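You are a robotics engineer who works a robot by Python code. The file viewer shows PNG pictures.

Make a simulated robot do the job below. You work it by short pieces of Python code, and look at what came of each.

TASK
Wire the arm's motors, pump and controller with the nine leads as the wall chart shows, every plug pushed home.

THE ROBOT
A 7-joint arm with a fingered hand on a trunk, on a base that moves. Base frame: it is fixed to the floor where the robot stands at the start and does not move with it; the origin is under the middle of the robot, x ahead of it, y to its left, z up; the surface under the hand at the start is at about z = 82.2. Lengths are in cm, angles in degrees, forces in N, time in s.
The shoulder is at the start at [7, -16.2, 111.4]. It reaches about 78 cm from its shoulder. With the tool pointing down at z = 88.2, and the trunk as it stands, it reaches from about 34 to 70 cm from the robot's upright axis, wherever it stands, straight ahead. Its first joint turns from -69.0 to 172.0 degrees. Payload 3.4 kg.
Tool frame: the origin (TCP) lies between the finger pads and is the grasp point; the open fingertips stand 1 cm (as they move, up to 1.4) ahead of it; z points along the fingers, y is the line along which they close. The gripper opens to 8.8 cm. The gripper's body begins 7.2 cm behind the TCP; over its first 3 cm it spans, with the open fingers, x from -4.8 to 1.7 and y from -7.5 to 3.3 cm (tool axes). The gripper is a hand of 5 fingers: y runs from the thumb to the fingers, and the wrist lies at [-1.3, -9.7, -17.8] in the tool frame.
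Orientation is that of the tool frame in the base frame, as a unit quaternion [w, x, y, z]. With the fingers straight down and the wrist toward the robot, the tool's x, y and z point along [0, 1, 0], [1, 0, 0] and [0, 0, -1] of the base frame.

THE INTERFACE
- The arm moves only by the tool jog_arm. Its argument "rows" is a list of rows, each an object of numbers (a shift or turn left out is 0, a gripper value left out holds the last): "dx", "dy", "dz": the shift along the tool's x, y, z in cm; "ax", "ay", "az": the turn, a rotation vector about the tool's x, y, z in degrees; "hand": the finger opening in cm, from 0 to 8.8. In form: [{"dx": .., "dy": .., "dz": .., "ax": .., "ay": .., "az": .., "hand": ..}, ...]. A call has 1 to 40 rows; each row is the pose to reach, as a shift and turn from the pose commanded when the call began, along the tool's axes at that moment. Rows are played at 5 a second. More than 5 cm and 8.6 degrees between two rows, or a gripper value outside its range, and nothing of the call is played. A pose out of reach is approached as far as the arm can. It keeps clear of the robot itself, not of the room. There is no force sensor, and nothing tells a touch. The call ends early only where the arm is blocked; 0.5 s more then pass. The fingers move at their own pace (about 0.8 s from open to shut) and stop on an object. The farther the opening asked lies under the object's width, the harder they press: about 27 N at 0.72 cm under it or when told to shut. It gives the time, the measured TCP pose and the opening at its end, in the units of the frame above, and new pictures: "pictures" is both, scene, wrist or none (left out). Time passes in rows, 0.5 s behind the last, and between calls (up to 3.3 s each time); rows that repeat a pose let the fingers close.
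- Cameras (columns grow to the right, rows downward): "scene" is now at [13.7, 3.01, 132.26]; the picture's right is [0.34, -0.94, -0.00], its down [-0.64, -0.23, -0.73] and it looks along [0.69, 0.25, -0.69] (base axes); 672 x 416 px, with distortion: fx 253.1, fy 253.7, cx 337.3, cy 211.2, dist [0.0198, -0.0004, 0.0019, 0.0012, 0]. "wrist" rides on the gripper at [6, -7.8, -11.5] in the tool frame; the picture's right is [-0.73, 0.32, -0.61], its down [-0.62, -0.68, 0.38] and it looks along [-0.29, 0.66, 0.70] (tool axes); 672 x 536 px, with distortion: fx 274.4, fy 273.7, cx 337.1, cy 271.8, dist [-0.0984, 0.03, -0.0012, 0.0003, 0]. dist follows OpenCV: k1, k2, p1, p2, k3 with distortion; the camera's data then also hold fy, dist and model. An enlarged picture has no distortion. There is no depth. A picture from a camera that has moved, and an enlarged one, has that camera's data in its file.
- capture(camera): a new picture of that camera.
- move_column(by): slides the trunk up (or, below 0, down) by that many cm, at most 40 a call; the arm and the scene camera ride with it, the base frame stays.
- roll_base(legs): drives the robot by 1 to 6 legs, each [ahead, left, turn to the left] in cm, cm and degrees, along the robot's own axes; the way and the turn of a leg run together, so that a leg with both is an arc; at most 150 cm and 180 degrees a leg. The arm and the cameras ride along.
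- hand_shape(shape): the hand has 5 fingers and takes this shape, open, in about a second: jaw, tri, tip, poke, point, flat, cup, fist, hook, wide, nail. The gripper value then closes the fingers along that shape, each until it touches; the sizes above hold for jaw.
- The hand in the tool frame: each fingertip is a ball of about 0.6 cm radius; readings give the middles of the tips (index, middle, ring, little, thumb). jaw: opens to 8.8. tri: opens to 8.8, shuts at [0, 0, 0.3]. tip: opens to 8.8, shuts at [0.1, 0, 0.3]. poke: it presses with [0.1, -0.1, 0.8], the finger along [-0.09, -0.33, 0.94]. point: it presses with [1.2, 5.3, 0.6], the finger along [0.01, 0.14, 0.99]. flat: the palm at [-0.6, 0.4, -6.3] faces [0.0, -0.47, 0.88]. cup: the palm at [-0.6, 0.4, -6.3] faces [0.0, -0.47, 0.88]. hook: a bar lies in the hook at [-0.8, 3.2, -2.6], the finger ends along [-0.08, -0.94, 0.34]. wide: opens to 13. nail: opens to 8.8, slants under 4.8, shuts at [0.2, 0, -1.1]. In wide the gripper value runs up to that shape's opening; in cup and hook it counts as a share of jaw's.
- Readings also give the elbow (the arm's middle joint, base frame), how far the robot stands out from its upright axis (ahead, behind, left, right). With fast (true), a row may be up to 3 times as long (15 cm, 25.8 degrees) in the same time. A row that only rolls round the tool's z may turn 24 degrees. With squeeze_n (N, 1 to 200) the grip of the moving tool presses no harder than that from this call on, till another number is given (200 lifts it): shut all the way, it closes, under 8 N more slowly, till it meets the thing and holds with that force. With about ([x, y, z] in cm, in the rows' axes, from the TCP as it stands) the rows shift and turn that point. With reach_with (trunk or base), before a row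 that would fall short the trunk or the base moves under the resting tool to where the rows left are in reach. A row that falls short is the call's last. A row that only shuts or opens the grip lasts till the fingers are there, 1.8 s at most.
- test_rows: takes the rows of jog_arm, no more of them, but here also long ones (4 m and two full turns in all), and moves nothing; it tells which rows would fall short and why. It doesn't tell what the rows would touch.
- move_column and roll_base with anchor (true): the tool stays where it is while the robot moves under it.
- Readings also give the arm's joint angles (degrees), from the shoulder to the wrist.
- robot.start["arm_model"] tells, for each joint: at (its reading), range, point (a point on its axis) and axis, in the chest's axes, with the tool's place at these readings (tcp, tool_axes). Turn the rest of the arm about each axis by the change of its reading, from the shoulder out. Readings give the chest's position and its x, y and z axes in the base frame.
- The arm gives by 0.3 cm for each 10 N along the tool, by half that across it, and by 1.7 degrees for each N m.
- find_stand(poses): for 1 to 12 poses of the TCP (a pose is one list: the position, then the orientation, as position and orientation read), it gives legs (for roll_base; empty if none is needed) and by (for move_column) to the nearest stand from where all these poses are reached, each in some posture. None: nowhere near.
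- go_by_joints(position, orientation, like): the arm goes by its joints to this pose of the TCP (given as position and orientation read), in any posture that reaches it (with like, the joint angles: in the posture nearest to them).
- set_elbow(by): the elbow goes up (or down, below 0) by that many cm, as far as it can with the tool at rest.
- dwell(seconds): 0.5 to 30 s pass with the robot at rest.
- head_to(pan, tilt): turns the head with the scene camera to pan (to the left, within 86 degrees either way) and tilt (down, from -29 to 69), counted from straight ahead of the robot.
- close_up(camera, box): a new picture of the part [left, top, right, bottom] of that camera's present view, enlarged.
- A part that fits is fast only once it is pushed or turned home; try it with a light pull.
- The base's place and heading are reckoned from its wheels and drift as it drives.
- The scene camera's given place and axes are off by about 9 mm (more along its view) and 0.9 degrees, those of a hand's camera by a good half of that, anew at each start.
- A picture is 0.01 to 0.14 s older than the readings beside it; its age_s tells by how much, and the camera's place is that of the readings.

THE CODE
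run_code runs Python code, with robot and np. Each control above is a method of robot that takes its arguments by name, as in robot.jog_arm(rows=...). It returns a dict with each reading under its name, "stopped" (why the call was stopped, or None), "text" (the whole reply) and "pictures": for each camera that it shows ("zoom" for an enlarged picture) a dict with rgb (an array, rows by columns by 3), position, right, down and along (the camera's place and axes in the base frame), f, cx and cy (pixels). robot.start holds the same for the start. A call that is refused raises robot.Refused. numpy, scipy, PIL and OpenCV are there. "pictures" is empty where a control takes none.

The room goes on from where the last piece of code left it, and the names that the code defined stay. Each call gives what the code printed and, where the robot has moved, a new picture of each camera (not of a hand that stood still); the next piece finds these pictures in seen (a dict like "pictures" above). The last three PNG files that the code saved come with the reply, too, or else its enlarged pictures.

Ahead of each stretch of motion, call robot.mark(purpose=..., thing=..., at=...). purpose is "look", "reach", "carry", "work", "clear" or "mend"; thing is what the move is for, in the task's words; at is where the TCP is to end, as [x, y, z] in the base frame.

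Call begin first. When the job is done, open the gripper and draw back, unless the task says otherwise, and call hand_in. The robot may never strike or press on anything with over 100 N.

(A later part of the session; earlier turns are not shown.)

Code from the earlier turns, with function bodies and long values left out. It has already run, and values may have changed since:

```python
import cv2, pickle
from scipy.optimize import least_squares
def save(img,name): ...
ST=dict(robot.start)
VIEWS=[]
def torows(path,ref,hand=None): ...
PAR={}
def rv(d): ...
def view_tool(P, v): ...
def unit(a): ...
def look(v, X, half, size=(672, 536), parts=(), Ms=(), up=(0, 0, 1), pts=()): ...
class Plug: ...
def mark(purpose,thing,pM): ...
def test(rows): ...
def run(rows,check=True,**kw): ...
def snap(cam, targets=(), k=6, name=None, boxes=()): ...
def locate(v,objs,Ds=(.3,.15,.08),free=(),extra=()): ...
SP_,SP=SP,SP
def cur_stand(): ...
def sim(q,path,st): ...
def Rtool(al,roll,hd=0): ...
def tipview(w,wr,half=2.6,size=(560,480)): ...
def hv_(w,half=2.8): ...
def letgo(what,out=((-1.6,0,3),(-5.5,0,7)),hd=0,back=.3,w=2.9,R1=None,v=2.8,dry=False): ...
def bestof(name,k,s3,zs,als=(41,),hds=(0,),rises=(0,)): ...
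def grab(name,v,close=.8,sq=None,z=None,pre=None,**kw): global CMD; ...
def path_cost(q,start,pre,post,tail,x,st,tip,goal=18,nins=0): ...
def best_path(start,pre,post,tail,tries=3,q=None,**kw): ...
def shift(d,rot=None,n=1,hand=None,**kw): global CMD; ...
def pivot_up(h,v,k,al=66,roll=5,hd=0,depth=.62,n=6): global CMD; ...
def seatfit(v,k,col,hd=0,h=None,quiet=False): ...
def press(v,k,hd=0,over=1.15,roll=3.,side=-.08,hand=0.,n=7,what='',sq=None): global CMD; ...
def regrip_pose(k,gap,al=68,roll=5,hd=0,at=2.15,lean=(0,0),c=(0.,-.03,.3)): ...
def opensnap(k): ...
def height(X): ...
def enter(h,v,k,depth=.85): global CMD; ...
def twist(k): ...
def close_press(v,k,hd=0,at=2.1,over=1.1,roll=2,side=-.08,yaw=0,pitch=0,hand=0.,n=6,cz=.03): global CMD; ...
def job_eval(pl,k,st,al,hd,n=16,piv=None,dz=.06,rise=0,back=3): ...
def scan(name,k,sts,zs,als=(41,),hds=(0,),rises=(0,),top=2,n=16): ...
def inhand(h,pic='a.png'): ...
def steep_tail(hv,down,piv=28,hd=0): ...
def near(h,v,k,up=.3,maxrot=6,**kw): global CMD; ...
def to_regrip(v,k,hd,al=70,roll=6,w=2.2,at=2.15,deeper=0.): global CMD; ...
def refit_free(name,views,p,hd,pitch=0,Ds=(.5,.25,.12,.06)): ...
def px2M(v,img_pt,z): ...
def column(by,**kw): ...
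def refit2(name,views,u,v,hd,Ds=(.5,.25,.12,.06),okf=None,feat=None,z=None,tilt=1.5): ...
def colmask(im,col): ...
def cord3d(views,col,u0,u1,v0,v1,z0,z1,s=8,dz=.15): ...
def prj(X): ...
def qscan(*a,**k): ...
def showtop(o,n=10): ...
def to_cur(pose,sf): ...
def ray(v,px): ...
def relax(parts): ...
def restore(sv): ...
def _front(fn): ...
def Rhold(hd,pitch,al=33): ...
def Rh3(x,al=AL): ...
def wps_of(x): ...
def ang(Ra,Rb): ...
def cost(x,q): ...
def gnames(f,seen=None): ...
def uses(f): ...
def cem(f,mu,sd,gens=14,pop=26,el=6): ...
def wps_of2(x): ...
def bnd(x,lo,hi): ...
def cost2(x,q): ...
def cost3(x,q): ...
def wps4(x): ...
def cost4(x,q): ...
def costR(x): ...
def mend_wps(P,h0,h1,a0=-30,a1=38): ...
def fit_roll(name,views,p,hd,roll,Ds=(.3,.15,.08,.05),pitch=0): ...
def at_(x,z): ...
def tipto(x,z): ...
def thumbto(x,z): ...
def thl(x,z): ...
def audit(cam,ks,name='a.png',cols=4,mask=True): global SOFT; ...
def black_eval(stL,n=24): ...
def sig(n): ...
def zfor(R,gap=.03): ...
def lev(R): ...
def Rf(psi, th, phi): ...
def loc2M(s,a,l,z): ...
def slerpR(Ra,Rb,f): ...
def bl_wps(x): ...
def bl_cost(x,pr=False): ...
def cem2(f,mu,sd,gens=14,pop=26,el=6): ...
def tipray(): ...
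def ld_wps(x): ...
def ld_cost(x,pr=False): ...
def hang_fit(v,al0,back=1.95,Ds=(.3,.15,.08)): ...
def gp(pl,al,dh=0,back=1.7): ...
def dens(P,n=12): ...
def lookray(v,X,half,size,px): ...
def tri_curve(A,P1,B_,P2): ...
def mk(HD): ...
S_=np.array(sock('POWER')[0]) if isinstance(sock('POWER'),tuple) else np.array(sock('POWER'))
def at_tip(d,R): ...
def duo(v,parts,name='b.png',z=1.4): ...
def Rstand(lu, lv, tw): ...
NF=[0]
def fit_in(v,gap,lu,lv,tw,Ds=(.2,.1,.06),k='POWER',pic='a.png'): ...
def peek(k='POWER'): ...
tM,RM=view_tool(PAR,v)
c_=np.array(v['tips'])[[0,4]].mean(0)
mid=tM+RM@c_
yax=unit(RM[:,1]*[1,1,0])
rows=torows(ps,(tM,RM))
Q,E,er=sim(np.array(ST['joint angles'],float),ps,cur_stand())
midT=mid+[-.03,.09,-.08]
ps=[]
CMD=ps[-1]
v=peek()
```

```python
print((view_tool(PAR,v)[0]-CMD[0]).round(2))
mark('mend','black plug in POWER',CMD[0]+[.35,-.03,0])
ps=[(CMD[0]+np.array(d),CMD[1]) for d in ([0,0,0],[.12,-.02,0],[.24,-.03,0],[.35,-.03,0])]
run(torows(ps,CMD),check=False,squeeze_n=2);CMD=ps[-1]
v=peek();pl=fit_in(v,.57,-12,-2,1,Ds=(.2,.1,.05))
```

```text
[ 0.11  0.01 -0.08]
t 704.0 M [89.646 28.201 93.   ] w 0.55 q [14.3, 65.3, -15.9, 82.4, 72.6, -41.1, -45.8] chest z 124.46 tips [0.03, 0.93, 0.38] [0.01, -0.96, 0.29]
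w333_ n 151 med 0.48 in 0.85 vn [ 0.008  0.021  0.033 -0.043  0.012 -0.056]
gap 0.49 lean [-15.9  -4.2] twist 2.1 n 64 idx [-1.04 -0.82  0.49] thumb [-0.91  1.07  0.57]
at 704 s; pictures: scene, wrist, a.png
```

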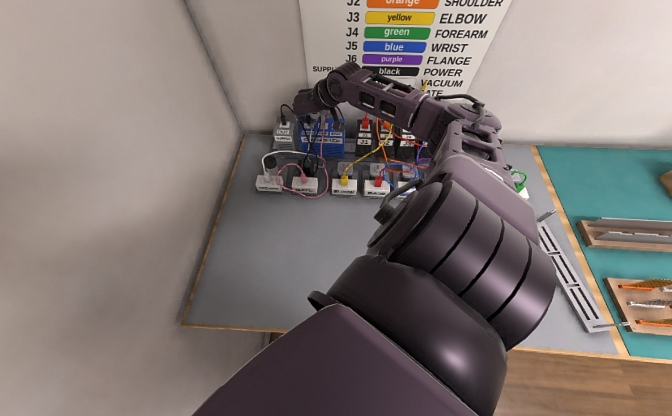

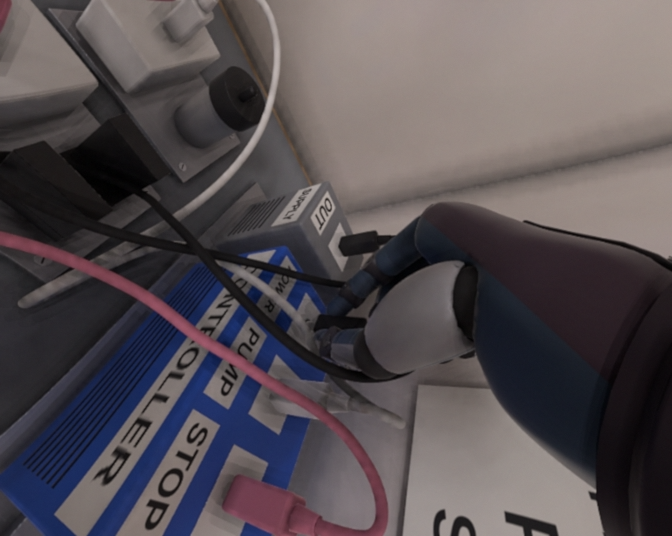

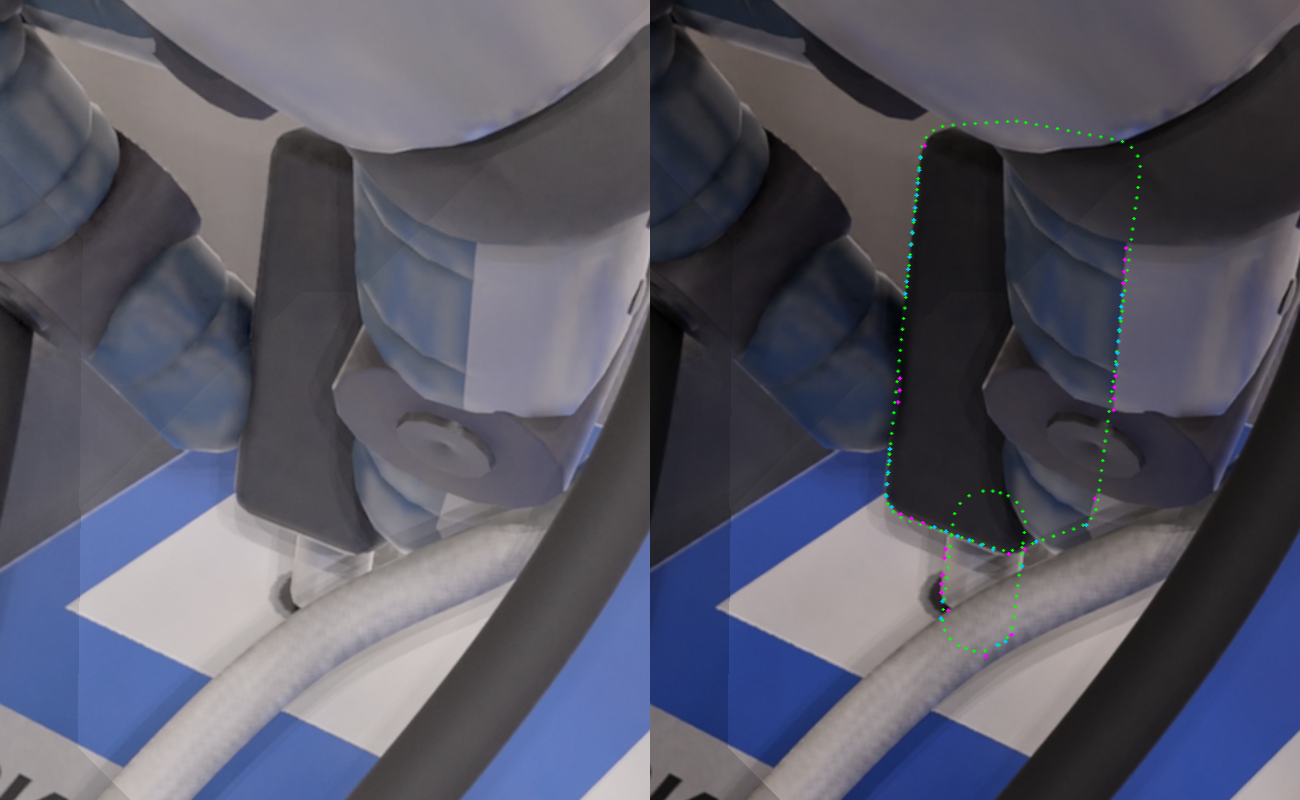

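```python
from scipy.ndimage import map_coordinates,gaussian_filter
def sdf_rbox(P,half,r):
    d=np.abs(P)-(np.array(half)-r);return np.linalg.norm(np.maximum(d,0),axis=-1)+np.minimum(d.max(-1),0)-r
def snap_pts(img,segs,step=12,W=7):
    g_=gaussian_filter(np.log(img.astype(float).mean(2)+12),1.2);out=[]
    for (a,b_,sg) in segs:
        a=np.array(a,float);b_=np.array(b_,float);t=unit(b_-a);n=np.array([-t[1],t[0]])
        for f in np.linspace(0,1,max(2,int(np.linalg.norm(b_-a)/step))):
            p=a+(b_-a)*f;s_=np.arange(-W,W+.01,.25);pr=map_coordinates(g_,[p[1]+n[1]*s_,p[0]+n[0]*s_],order=1);d=np.gradient(pr);d=abs(d) if sg==0 else d*sg
            out.append(p+n*s_[d.argmax()])
    return np.array(out)
def man_fit(v,body,barrel,x0,X=None,half=2.2,size=(650,800),pic=None,twp=None):
    X=S_+[0,0,1.6] if X is None else X;img=look(v,X,half,size=size)
    Pb=snap_pts(img,body);Pt=snap_pts(img,barrel,8,4) if barrel else np.zeros((0,2))
    o,db=lookray(v,X,half,size,Pb);dt=lookray(v,X,half,size,Pt)[1] if len(Pt) else np.zeros((0,3));ts=np.linalg.norm(X-o)+np.linspace(-2.5,2.5,400)
    def pose(x):
        R=Rstand(x[1],x[2],x[3]);return S_+[x[4],x[5],-.12]-R[:,0]*(x[0]+.12),R
    def f(x):
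        p,R=pose(x);L=(o+db[:,None]*ts[None,:,None]-p)@R-[-1.395,0,0];r1=sdf_rbox(L,[1.395,.596,.596],.14).min(1)
        n=np.cross(dt,R[:,0]);n/=np.linalg.norm(n,axis=1)[:,None]+1e-9;r2=abs(n@(p-o))-.246
        return np.r_[r1/.012,r2/.02,x[4:6]/.025,([(x[3]-twp)/4] if twp is not None else [])]
    s=least_squares(f,np.array(list(x0)+[0,0],float),loss='soft_l1',x_scale=[.1,2,2,2,.05,.05]);x=s.x;sd=np.sqrt(np.diag(np.linalg.inv(s.jac.T@s.jac)));p,R=pose(x);tM,RM=view_tool(PAR,v)
    print('gap %.2f lean %.1f %.1f twist %.1f'%tuple(x[:4]),x[4:].round(2),'sd',sd[:4].round(2),'rms %.2f'%np.sqrt((s.fun**2).mean()),'idx',(R.T@(tM+RM@np.array(v['tips'][0])-p)).round(2),'thumb',(R.T@(tM+RM@np.array(v['tips'][4])-p)).round(2))
    if pic:
        NF[0]+=1;pl=Plug('bkfit%d'%NF[0],'black',p,R);im=look(v,X,half,size=size,parts=[pl.body,pl.tip])
        for q_ in np.vstack([Pb,Pt]):cv2.circle(im,tuple(int(round(c)) for c in q_),2,(255,0,0),-1)
        return x,im
    return x
VN={v_['name']:v_ for v_ in VIEWS};v332=VN['w332_']
x1,im1=man_fit(v332,[((246,175),(238,300),0),((230,478),(228,500),0),((250,150),(262,139),0),((245,521),(335,551),0),((231,510),(238,517),0)],[((292,548),(290,580),0),((369,558),(368,572),0)],[.57,-9,-2,1],pic=1,twp=1)
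x2,im2=man_fit(v,[((271,165),(256,290),0),((241,458),(238,488),0),((276,143),(290,132),0),((254,514),(350,549),0),((240,502),(247,510),0)],[((297,542),(294,575),0),((375,555),(373,570),0)],[.57,-11,-2,1],pic=1,twp=1)
save(np.hstack([im1,im2]),'a.png')
```

```text
gap 0.75 lean -2.0 3.3 twist 7.8 [ 0.   -0.01] sd [0.03 0.95 0.74 1.72] rms 1.07 idx [-0.77 -1.2   0.06] thumb [-0.92  0.77  0.48]
gap 0.76 lean -4.5 4.8 twist 8.9 [ 0.   -0.01] sd [0.03 0.91 0.66 1.42] rms 0.85 idx [-0.72 -1.07 -0.02] thumb [-0.89  0.78  0.31]
at 704 s; pictures: a.png
```

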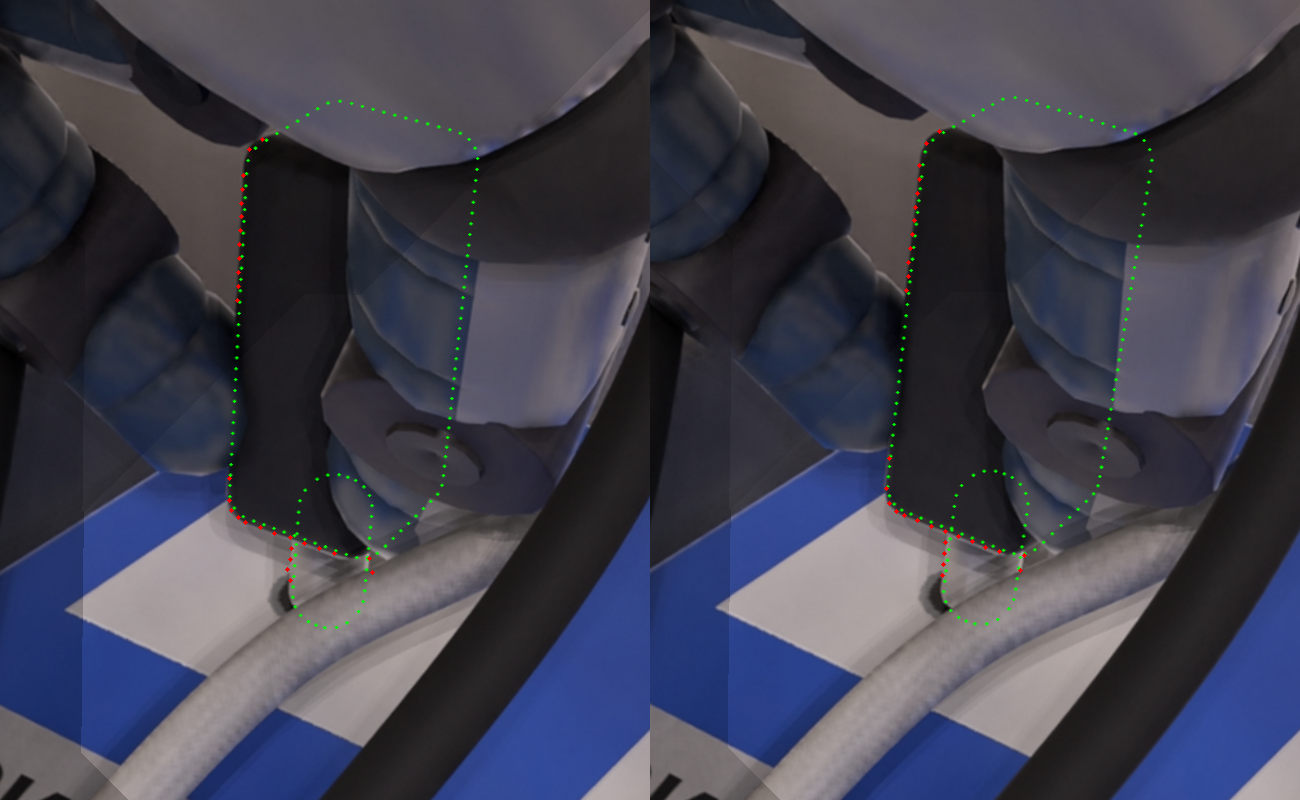

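```python
vs=snap('scene',[S_+[0,0,1.5],S_+[-3,-6,-1],S_+[-2,7,-1]],6);locate(vs,[p for kk in ('POWER','PUMP','OUT','STOP') for p in SP[kk]],Ds=(.2,.1,.06))
i1=look(vs,S_+[0,0,1.6],3.5,size=(800,800));save(np.clip(255*(i1/255.)**.6,0,255).astype(np.uint8),'a.png')
for vv_ in (VN['w331_'],v332,v):
    t_,R_=view_tool(PAR,vv_);print(vv_['name'],[(t_+R_@np.array(vv_['tips'][i])-S_).round(2).tolist() for i in (0,4)])
```

```text
s334_ n 153 med 0.14 in 0.96 vn [-0.007  0.002 -0.002  0.021 -0.005  0.003]
w331_ [[-0.14, 0.99, 1.78], [-0.29, -1.23, 1.6]]
w332_ [[-0.16, 1.07, 1.59], [-0.3, -0.94, 1.63]]
w333_ [[-0.0, 0.92, 1.58], [-0.05, -0.98, 1.59]]
at 704 s; pictures: a.png
```

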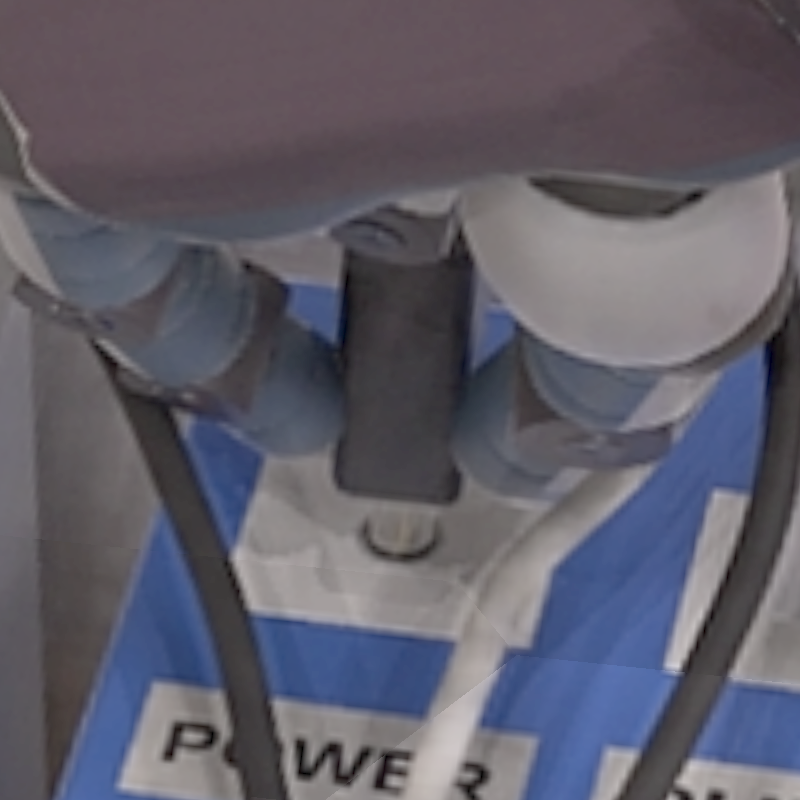

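```python
def man_fit2(obs,x0,twp=None,pic='a.png'):
    RB=[];RTp=[];PTS=[]
    for (v_,X,half,size,body,barrel,w_) in obs:
        img=look(v_,X,half,size=size);Pb=snap_pts(img,body);Pt=snap_pts(img,barrel,8,4) if barrel else np.zeros((0,2));PTS.append(np.vstack([Pb,Pt]))
        o,db=lookray(v_,X,half,size,Pb);RB.append((o,db,np.linalg.norm(X-o)+np.linspace(-3,3,400),w_))
        if len(Pt):RTp.append((o,lookray(v_,X,half,size,Pt)[1],w_))
    def pose(x):
        R=Rstand(x[1],x[2],x[3]);return S_+[x[4],x[5],-.12]-R[:,0]*(x[0]+.12),R
    def f(x):
        p,R=pose(x);r=[sdf_rbox((o+db[:,None]*ts[None,:,None]-p)@R-[-1.395,0,0],[1.395,.596,.596],.14).min(1)/w_ for o,db,ts,w_ in RB]
        for o,dt,w_ in RTp:
            n=np.cross(dt,R[:,0]);n/=np.linalg.norm(n,axis=1)[:,None];r.append((abs(n@(p-o))-.246)/w_/1.6)
        return np.r_[np.concatenate(r),x[4:6]/.025,([(x[3]-twp)/4] if twp is not None else [])]
    s=least_squares(f,np.array(list(x0)+[0,0],float),loss='soft_l1',x_scale=[.1,2,2,2,.05,.05]);x=s.x;sd=np.sqrt(np.diag(np.linalg.inv(s.jac.T@s.jac)));p,R=pose(x);v_=obs[0][0];tM,RM=view_tool(PAR,v_)
    print('gap %.2f lean %.1f %.1f twist %.1f'%tuple(x[:4]),x[4:].round(2),'sd',sd[:4].round(2),'rms %.2f'%np.sqrt((s.fun**2).mean()),'idx',(R.T@(tM+RM@np.array(v_['tips'][0])-p)).round(2),'thumb',(R.T@(tM+RM@np.array(v_['tips'][4])-p)).round(2))
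    NF[0]+=1;pl=Plug('bkfit%d'%NF[0],'black',p,R);ims=[]
    for (v_,X,half,size,*_),P_s in zip(obs,PTS):
        im=look(v_,X,half,size=size,parts=[pl.body,pl.tip])
        for q_ in P_s:cv2.circle(im,tuple(int(round(c)) for c in q_),2,(255,0,0),-1)
        ims.append(im)
    save(np.hstack(ims),pic);return x,pl
X_=S_+[0,0,1.6]
ow=(v,X_,2.2,(650,800),[((271,165),(256,290),0),((241,458),(238,488),0),((276,143),(290,132),0),((254,514),(350,549),0),((240,502),(247,510),0)],[((297,542),(294,575),0),((375,555),(373,570),0)],.012)
os_=(vs,X_,3.5,(800,800),[((343,270),(341,335),0),((335,460),(334,482),0),((350,495),(445,503),0),((460,478),(459,492),0),((475,290),(471,340),0)],[],.025)
x,pl=man_fit2([ow,os_],[.62,-9,1,4],twp=2)
```

```text
gap 0.59 lean -10.6 0.6 twist 9.0 [0.07 0.05] sd [0.03 1.24 0.84 1.98] rms 1.35 idx [-0.93 -0.94  0.25] thumb [-0.96  0.93  0.59]
at 704 s; pictures: a.png
```

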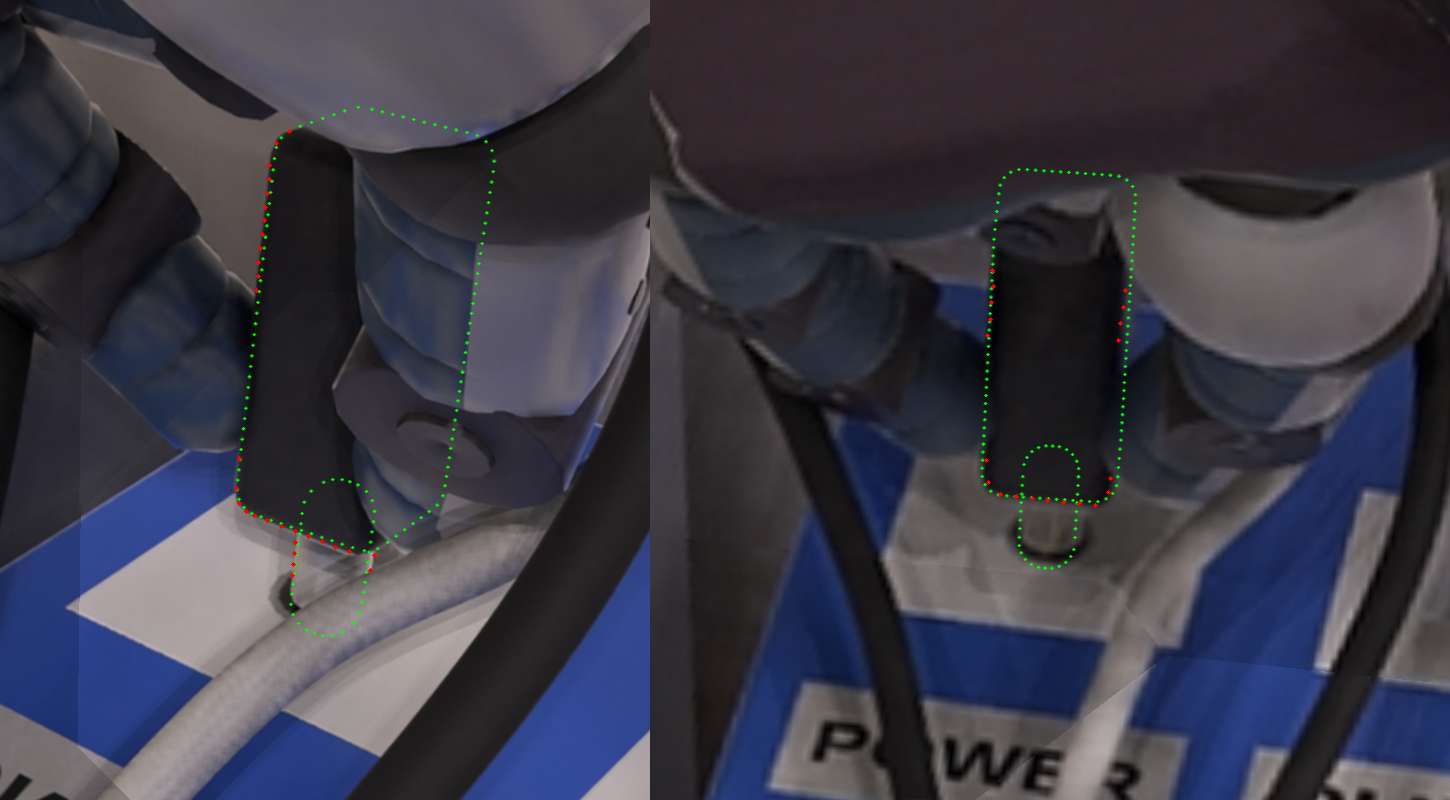

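```python
pP,RP=pl.local();tM,RM=view_tool(PAR,v)
cN=np.array([0.0,-.03,.3]);tgtmid=pP-RP[:,0]*2.2+RP[:,2]*0.0
Rn=rv([2.,0,4.])@RM;tgt=(tgtmid-Rn@cN,Rn);print((tgtmid-S_).round(2),(tgt[0]-tM).round(2),Rn.round(2))
s0=(tM,RM);ps=[s0,(tM+(tgt[0]-tM)*[.2,.3,.45],slerpR(RM,Rn,.4)),(tM+(tgt[0]-tM)*[.7,.8,.85],slerpR(RM,Rn,.8)),tgt]
mark('mend','black plug in POWER',tgt[0])
run(torows(ps,s0,[1.8,None,None,None]),squeeze_n=14);CMD=tgt
def both():
    v=peek();vs=snap('scene',[S_+[0,0,1.5],S_+[-3,-6,-1],S_+[-2,7,-1]],6);locate(vs,[p for kk in ('POWER','PUMP','OUT','STOP') for p in SP[kk]],Ds=(.2,.1,.06))
    g_=lambda i:np.clip(255*(i/255.)**.6,0,255).astype(np.uint8)
    save(np.hstack([g_(look(v,X_,2.2,size=(650,800))),g_(look(vs,X_,3.5,size=(800,800)))]),'b.png');return v,vs
v,vs=both()
```

```text
[0.61 0.02 2.74] [0.63 0.04 1.12] [[-0.9  -0.06  0.43]
 [-0.02  1.    0.09]
 [-0.43  0.08 -0.9 ]]
t 706.0 M [90.344 28.283 94.19 ] w 1.92 q [15.3, 65.4, -14.2, 79.2, 82.1, -42.1, -57.4] chest z 124.46 tips [-0.12, 1.46, 0.37] [-0.07, -1.65, 0.23]
w335_ n 163 med 0.41 in 0.88 vn [-0.053 -0.027 -0.008 -0.035 -0.027 -0.014]
s336_ n 176 med 0.11 in 0.97 vn [-0.02  -0.003  0.003  0.028 -0.005 -0.006]
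at 708 s; pictures: scene, wrist, b.png
```

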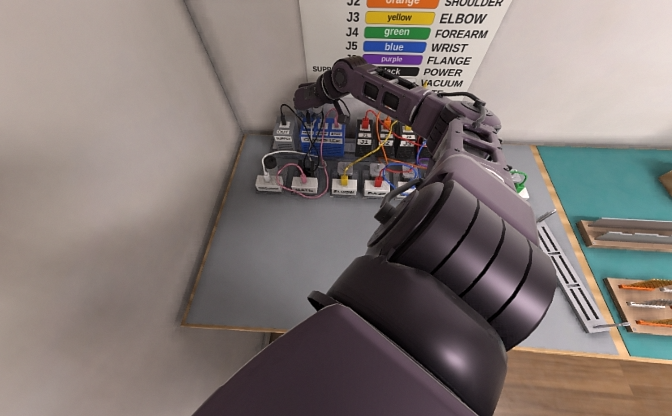

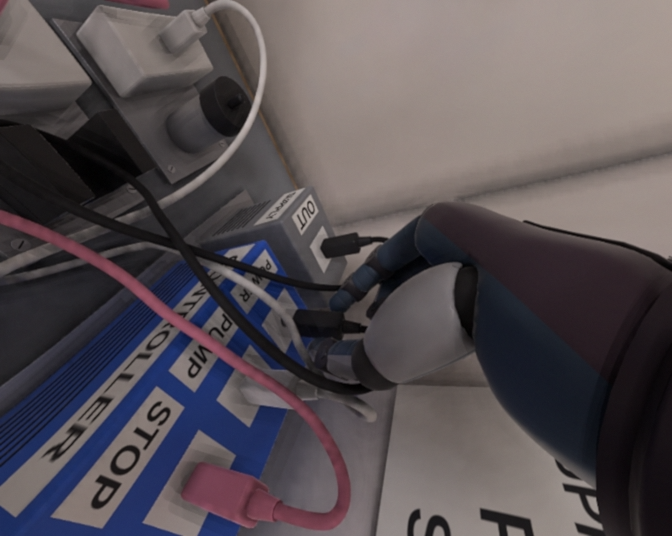

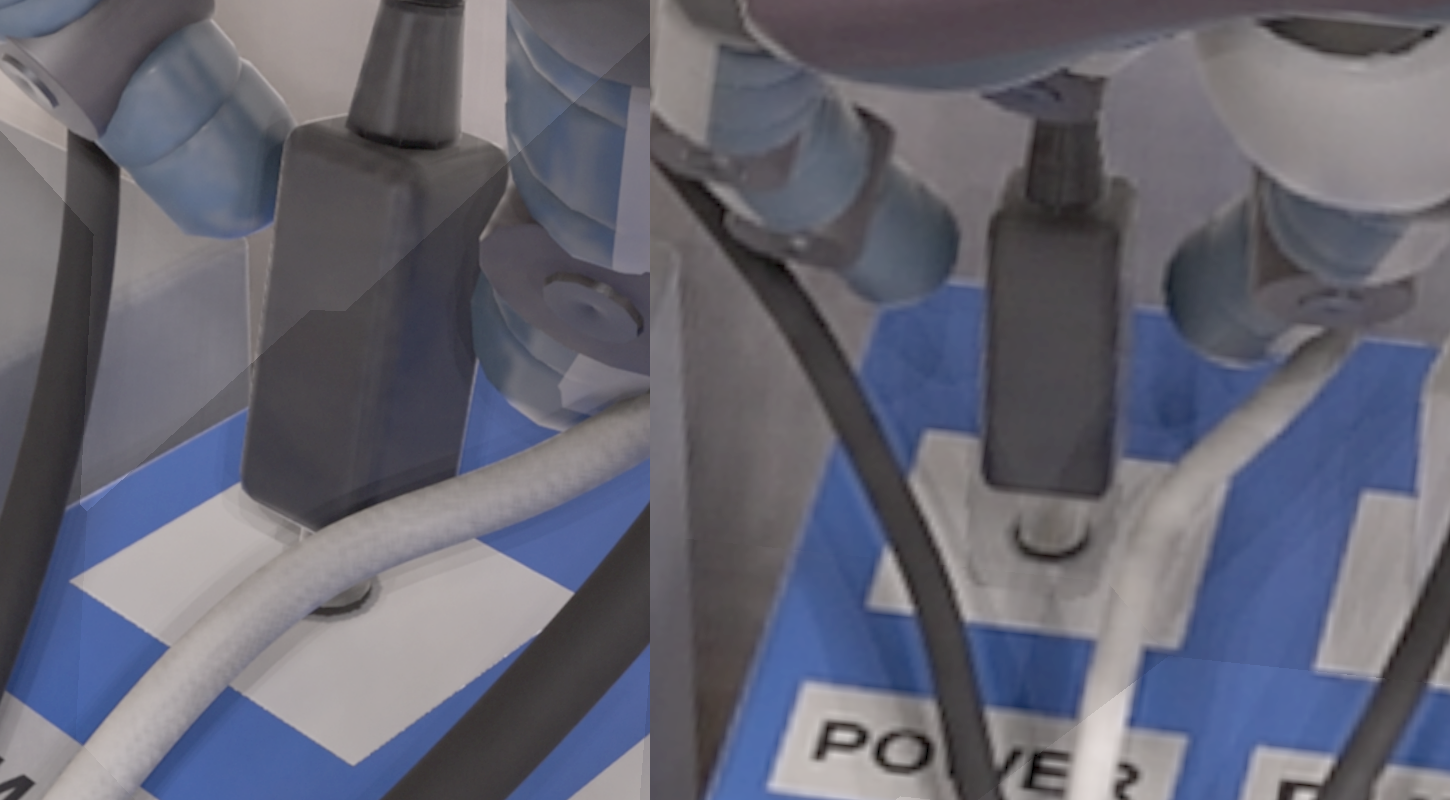

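```python
ow=(v,X_,2.2,(650,800),[((272,250),(243,470),0),((300,124),(335,114),0),((250,498),(300,526),0),((473,385),(460,465),0),((472,133),(497,147),0),((288,135),(292,129),0)],[],.012)
os_=(vs,X_,3.5,(800,800),[((338,230),(331,470),0),((345,490),(445,497),0),((483,215),(471,450),0)],[],.025)
x,pl=man_fit2([ow,os_],[.62,-12,1,4],twp=4)
pP,RP=pl.local();tM,RM=view_tool(PAR,v);print((tM-CMD[0]).round(2))
```

```text
gap 0.55 lean -12.8 -0.6 twist 10.5 [0.13 0.07] sd [0.01 0.74 0.43 1.24] rms 1.31 idx [-2.33 -1.44 -0.19] thumb [-2.18  1.63  0.27]
[ 0.06  0.04 -0.04]
at 708 s; pictures: a.png
```

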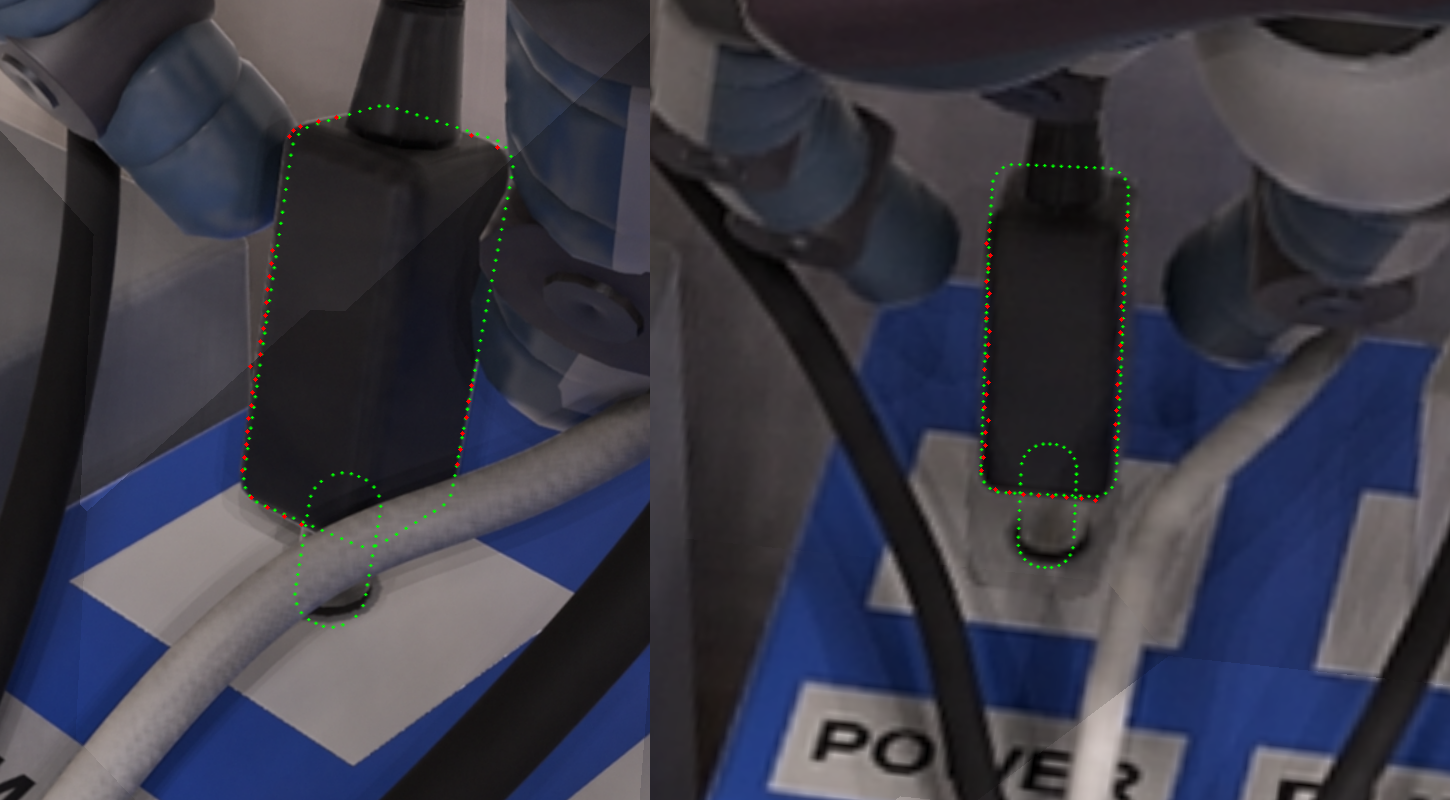

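```python
c_=np.array([0.03,-.05,.28]);mid=tM+RM@c_;print((mid-S_).round(2))
R1_=rv([0,0,2.])@RM;m0=pP-RP[:,0]*2.2+[-.08,-.03,.04];print((m0-S_).round(2))
m1=S_+[-.03,-.02,np.linalg.norm(m0-S_)-.12]
ps=[(m0-R1_@c_,R1_)]*2+[(m0+(m1-m0)*f-R1_@c_,R1_) for f in (.35,.7,1)]
mark('work','black plug in POWER',ps[-1][0])
run(torows(ps,(tM,RM),[None,.3,None,None,None]),squeeze_n=14);CMD=ps[-1]
v,vs=both();print((view_tool(PAR,v)[0]-CMD[0]).round(2))
```

```text
[0.63 0.04 2.71]
[0.68 0.07 2.72]
t 710.6 M [89.825 28.333 94.33 ] w 0.5 q [13.8, 65.9, -13.3, 80.0, 84.5, -42.2, -60.1] chest z 124.46 tips [0.13, 0.9, 0.43] [-0.15, -0.99, 0.18]
w337_ n 162 med 0.44 in 0.88 vn [-0.03  -0.063 -0.056  0.     0.014 -0.043]
s338_ n 187 med 0.14 in 0.95 vn [-0.005  0.003 -0.004  0.023 -0.005 -0.005]
[ 0.11 -0.03  0.02]
at 711 s; pictures: scene, wrist, b.png
```

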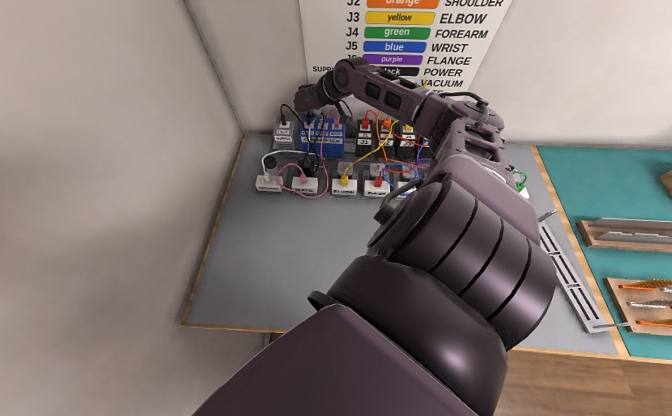

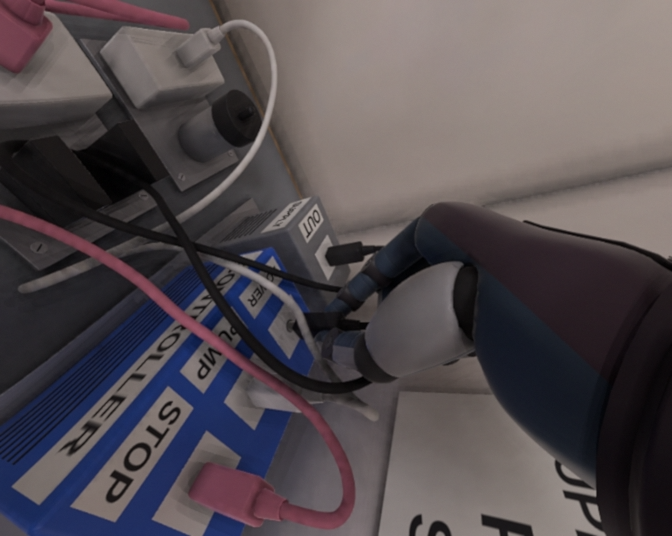

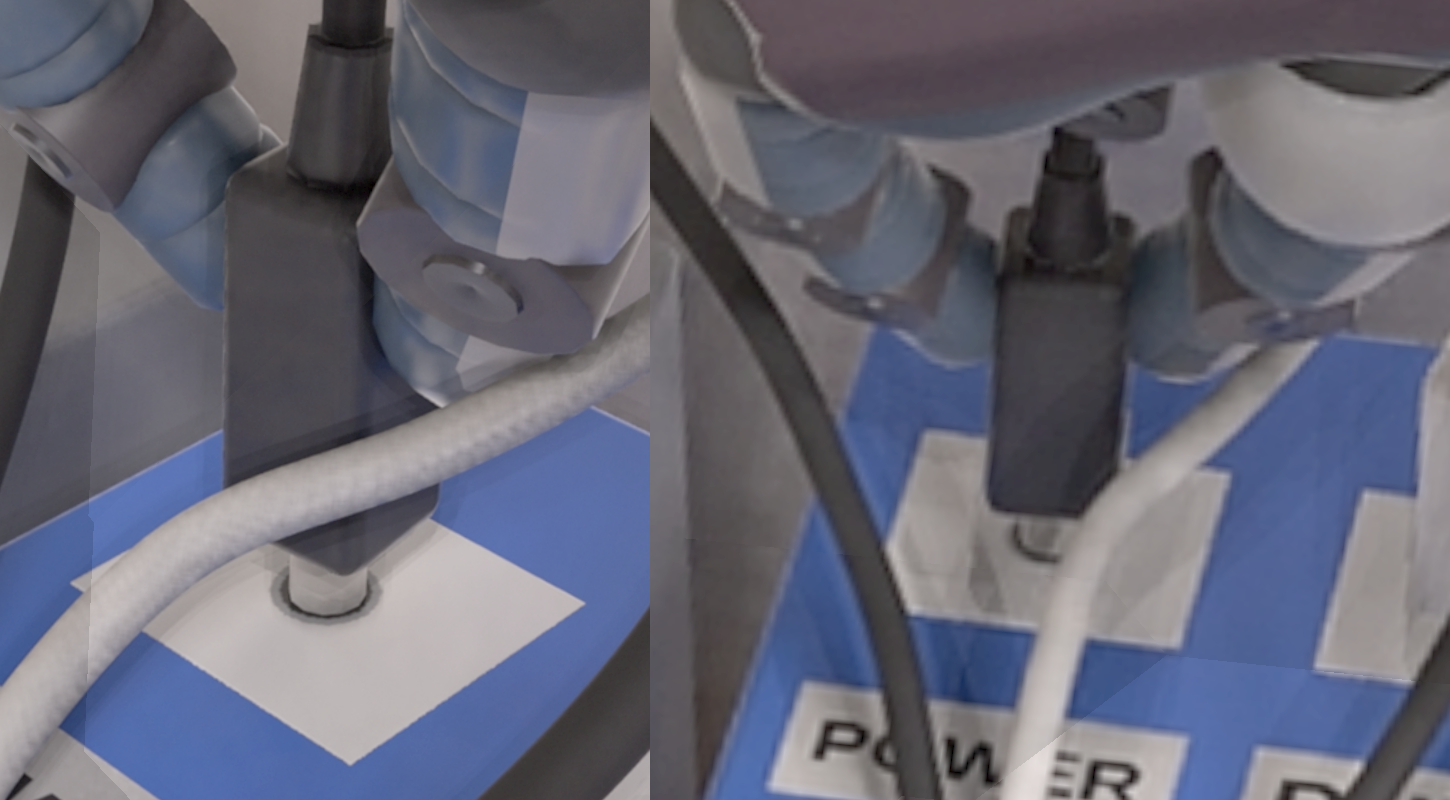

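```python
ow=(v,X_,2.2,(650,800),[((224,320),(223,470),0),((240,167),(280,146),0),((290,547),(335,572),0),((360,570),(425,520),0),((439,485),(438,503),0)],[((290,565),(291,590),0),((367,575),(367,590),0)],.012)
os_=(vs,X_,3.5,(800,800),[((343,380),(337,490),0),((352,512),(425,517),0),((475,400),(471,455),0),((365,209),(378,209),0),((460,215),(474,216),0)],[],.025)
x,pl=man_fit2([ow,os_],[.6,-1,1,6],twp=6)
```

```text
gap 0.68 lean -0.4 4.8 twist 6.8 [0.03 0.04] sd [0.01 0.68 0.44 0.91] rms 1.60 idx [-1.85 -1.09 -0.05] thumb [-2.21  0.81 -0.14]
at 711 s; pictures: a.png
```

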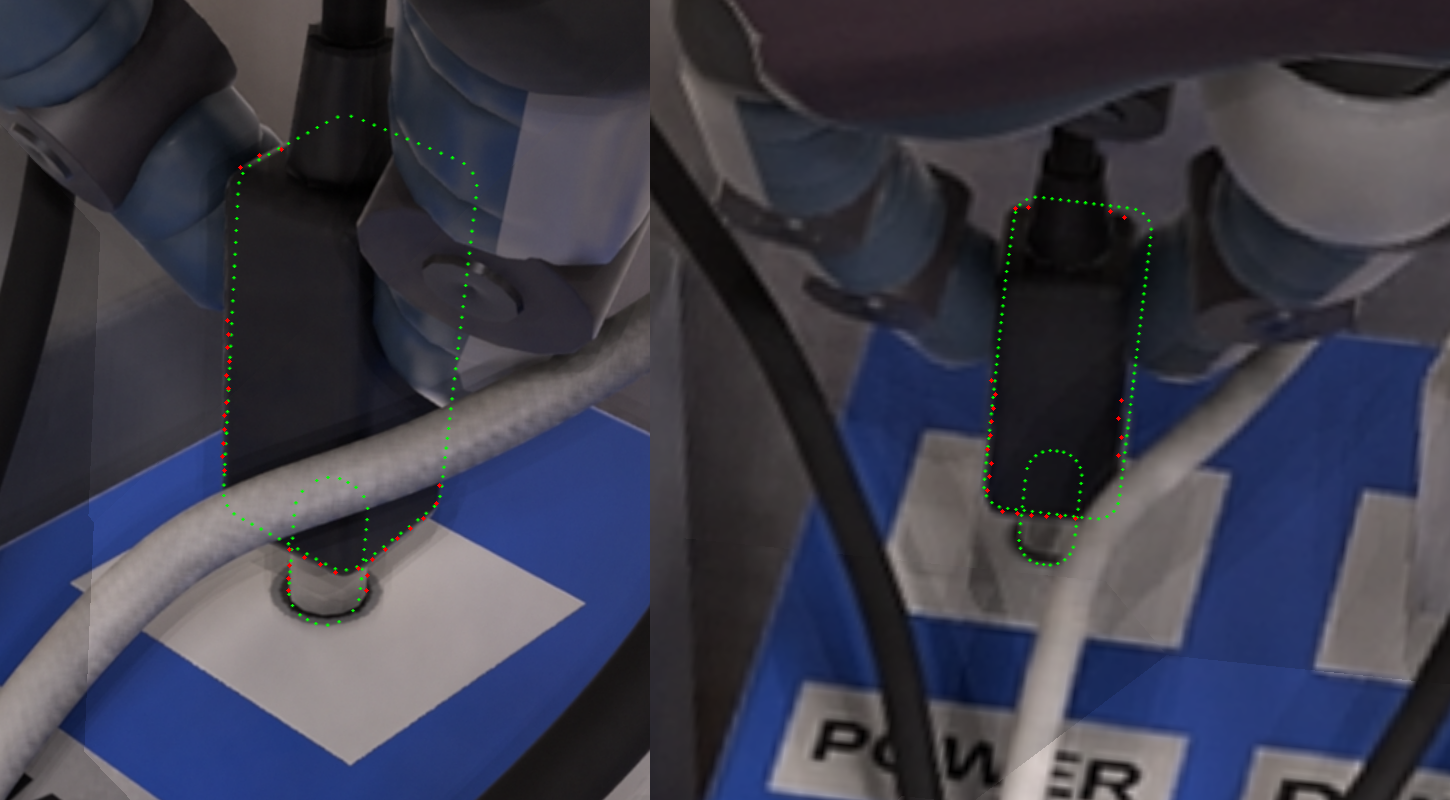

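```python
mark('work','press black plug home in POWER',CMD[0]+[0,.05,-.85])
ps=[(CMD[0]+np.array(d),rv([r_,0,0])@CMD[1]) for d,r_ in (([0,.07,-.2],0),([0,.08,-.42],.3),([0,.07,-.64],.7),([0,.05,-.85],1.0))]
run(torows(ps,CMD),check=False,squeeze_n=17);CMD=ps[-1]
v,vs=both();print((view_tool(PAR,v)[0]-CMD[0]).round(2))
```

```text
t 712.0 M [89.808 28.412 93.46 ] w 0.38 q [13.1, 64.9, -13.0, 79.1, 85.1, -40.8, -61.7] chest z 124.46 tips [0.07, 0.67, 0.34] [-0.14, -0.87, 0.27]
w339_ n 155 med 0.63 in 0.86 vn [-0.005 -0.03   0.031  0.021 -0.013 -0.089]
s340_ n 178 med 0.13 in 0.94 vn [-0.015 -0.004  0.004  0.032 -0.001 -0.005]
[ 0.11 -0.01  0.17]
at 712 s; pictures: scene, wrist, b.png
```

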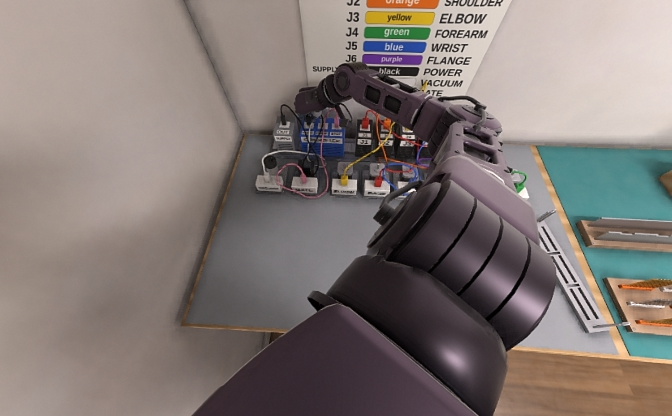

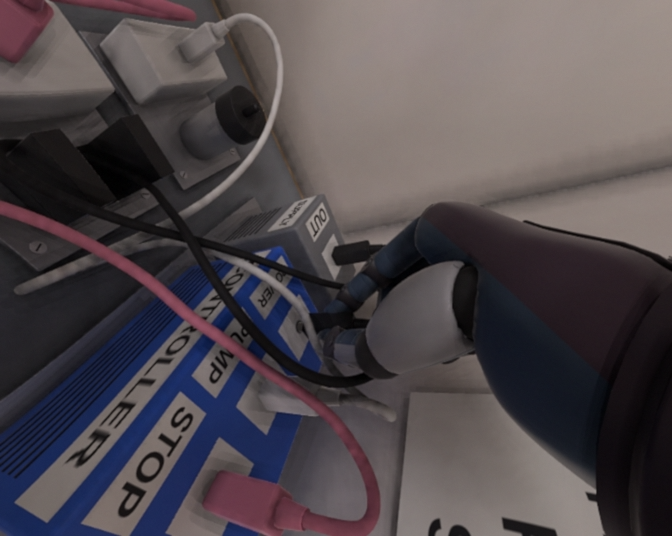

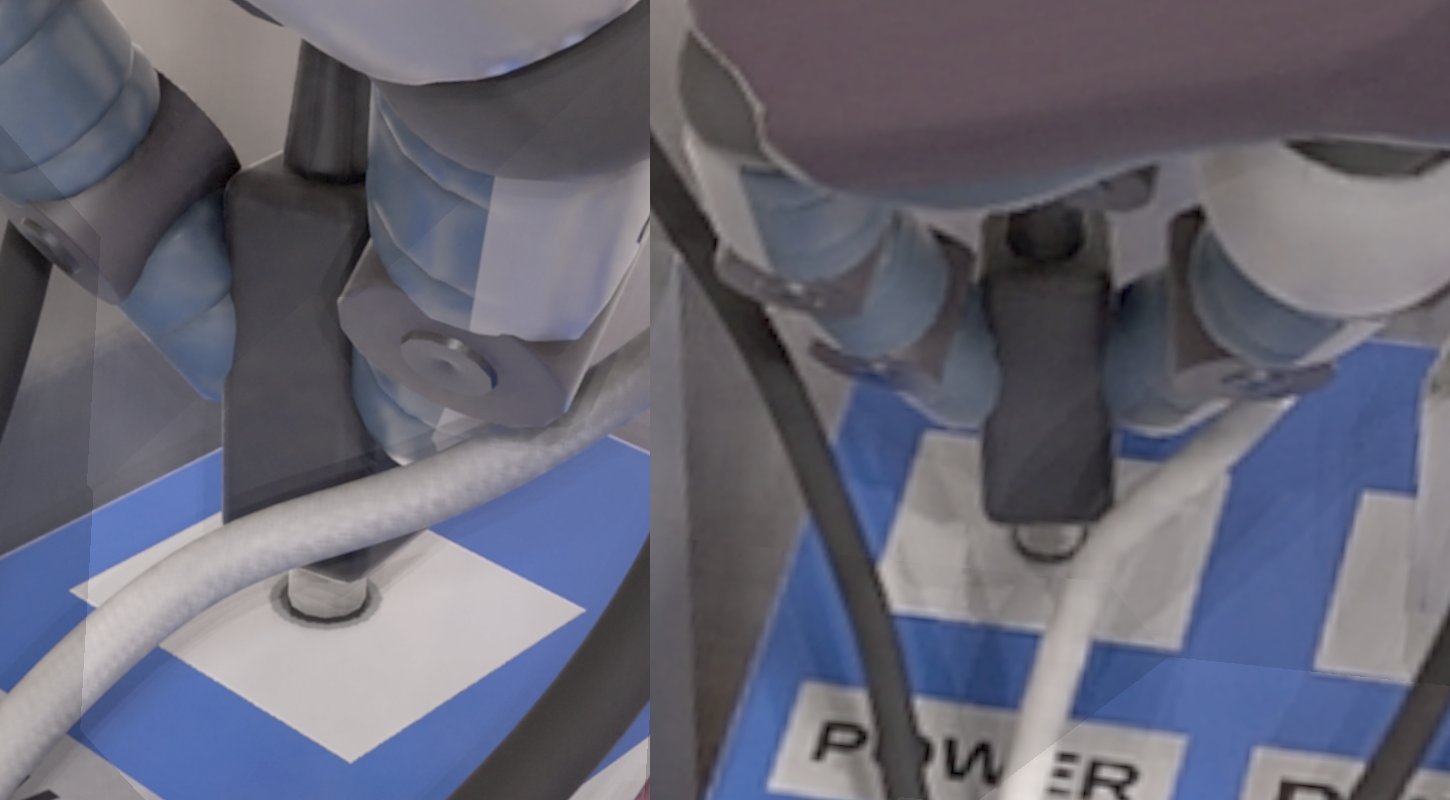

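```python
tM,RM=view_tool(PAR,v);mid=tM+RM@np.array(v['tips'])[[0,4]].mean(0);print((mid-S_).round(2))
Rn=Rtool(68,6,4);print(Rn.round(2),ang(Rn,RM))
cN=np.array([0.0,-.05,.3]);tgtmid=S_+[.3,0,.6+2.3];tgt=(tgtmid-Rn@cN,Rn)
s0=(tM,RM);ps=[(CMD[0]+[0,0,.1],CMD[1]),(tM+(tgt[0]-tM)*.5,slerpR(RM,Rn,.5)),tgt]
mark('mend','black plug in POWER',tgt[0])
run(torows(ps,CMD,[1.8,None,None]),check=False);CMD=tgt
v,vs=both()
```

```text
[ 0.16 -0.02  2.01]
[[-0.93 -0.07  0.37]
 [-0.03  0.99  0.12]
 [-0.37  0.1  -0.92]] 4.1161965706049894
t 713.7 M [89.888 28.071 94.45 ] w 2.09 q [15.5, 65.0, -12.6, 76.8, 88.6, -45.1, -62.0] chest z 124.46 tips [0.01, 1.62, 0.24] [-0.05, -1.74, 0.3]
w341_ n 160 med 0.47 in 0.90 vn [ 0.007  0.006 -0.014 -0.055 -0.031  0.01 ]
s342_ n 188 med 0.11 in 0.95 vn [-0.016 -0.002  0.002  0.036 -0.003 -0.009]
at 714 s; pictures: scene, wrist, b.png
```

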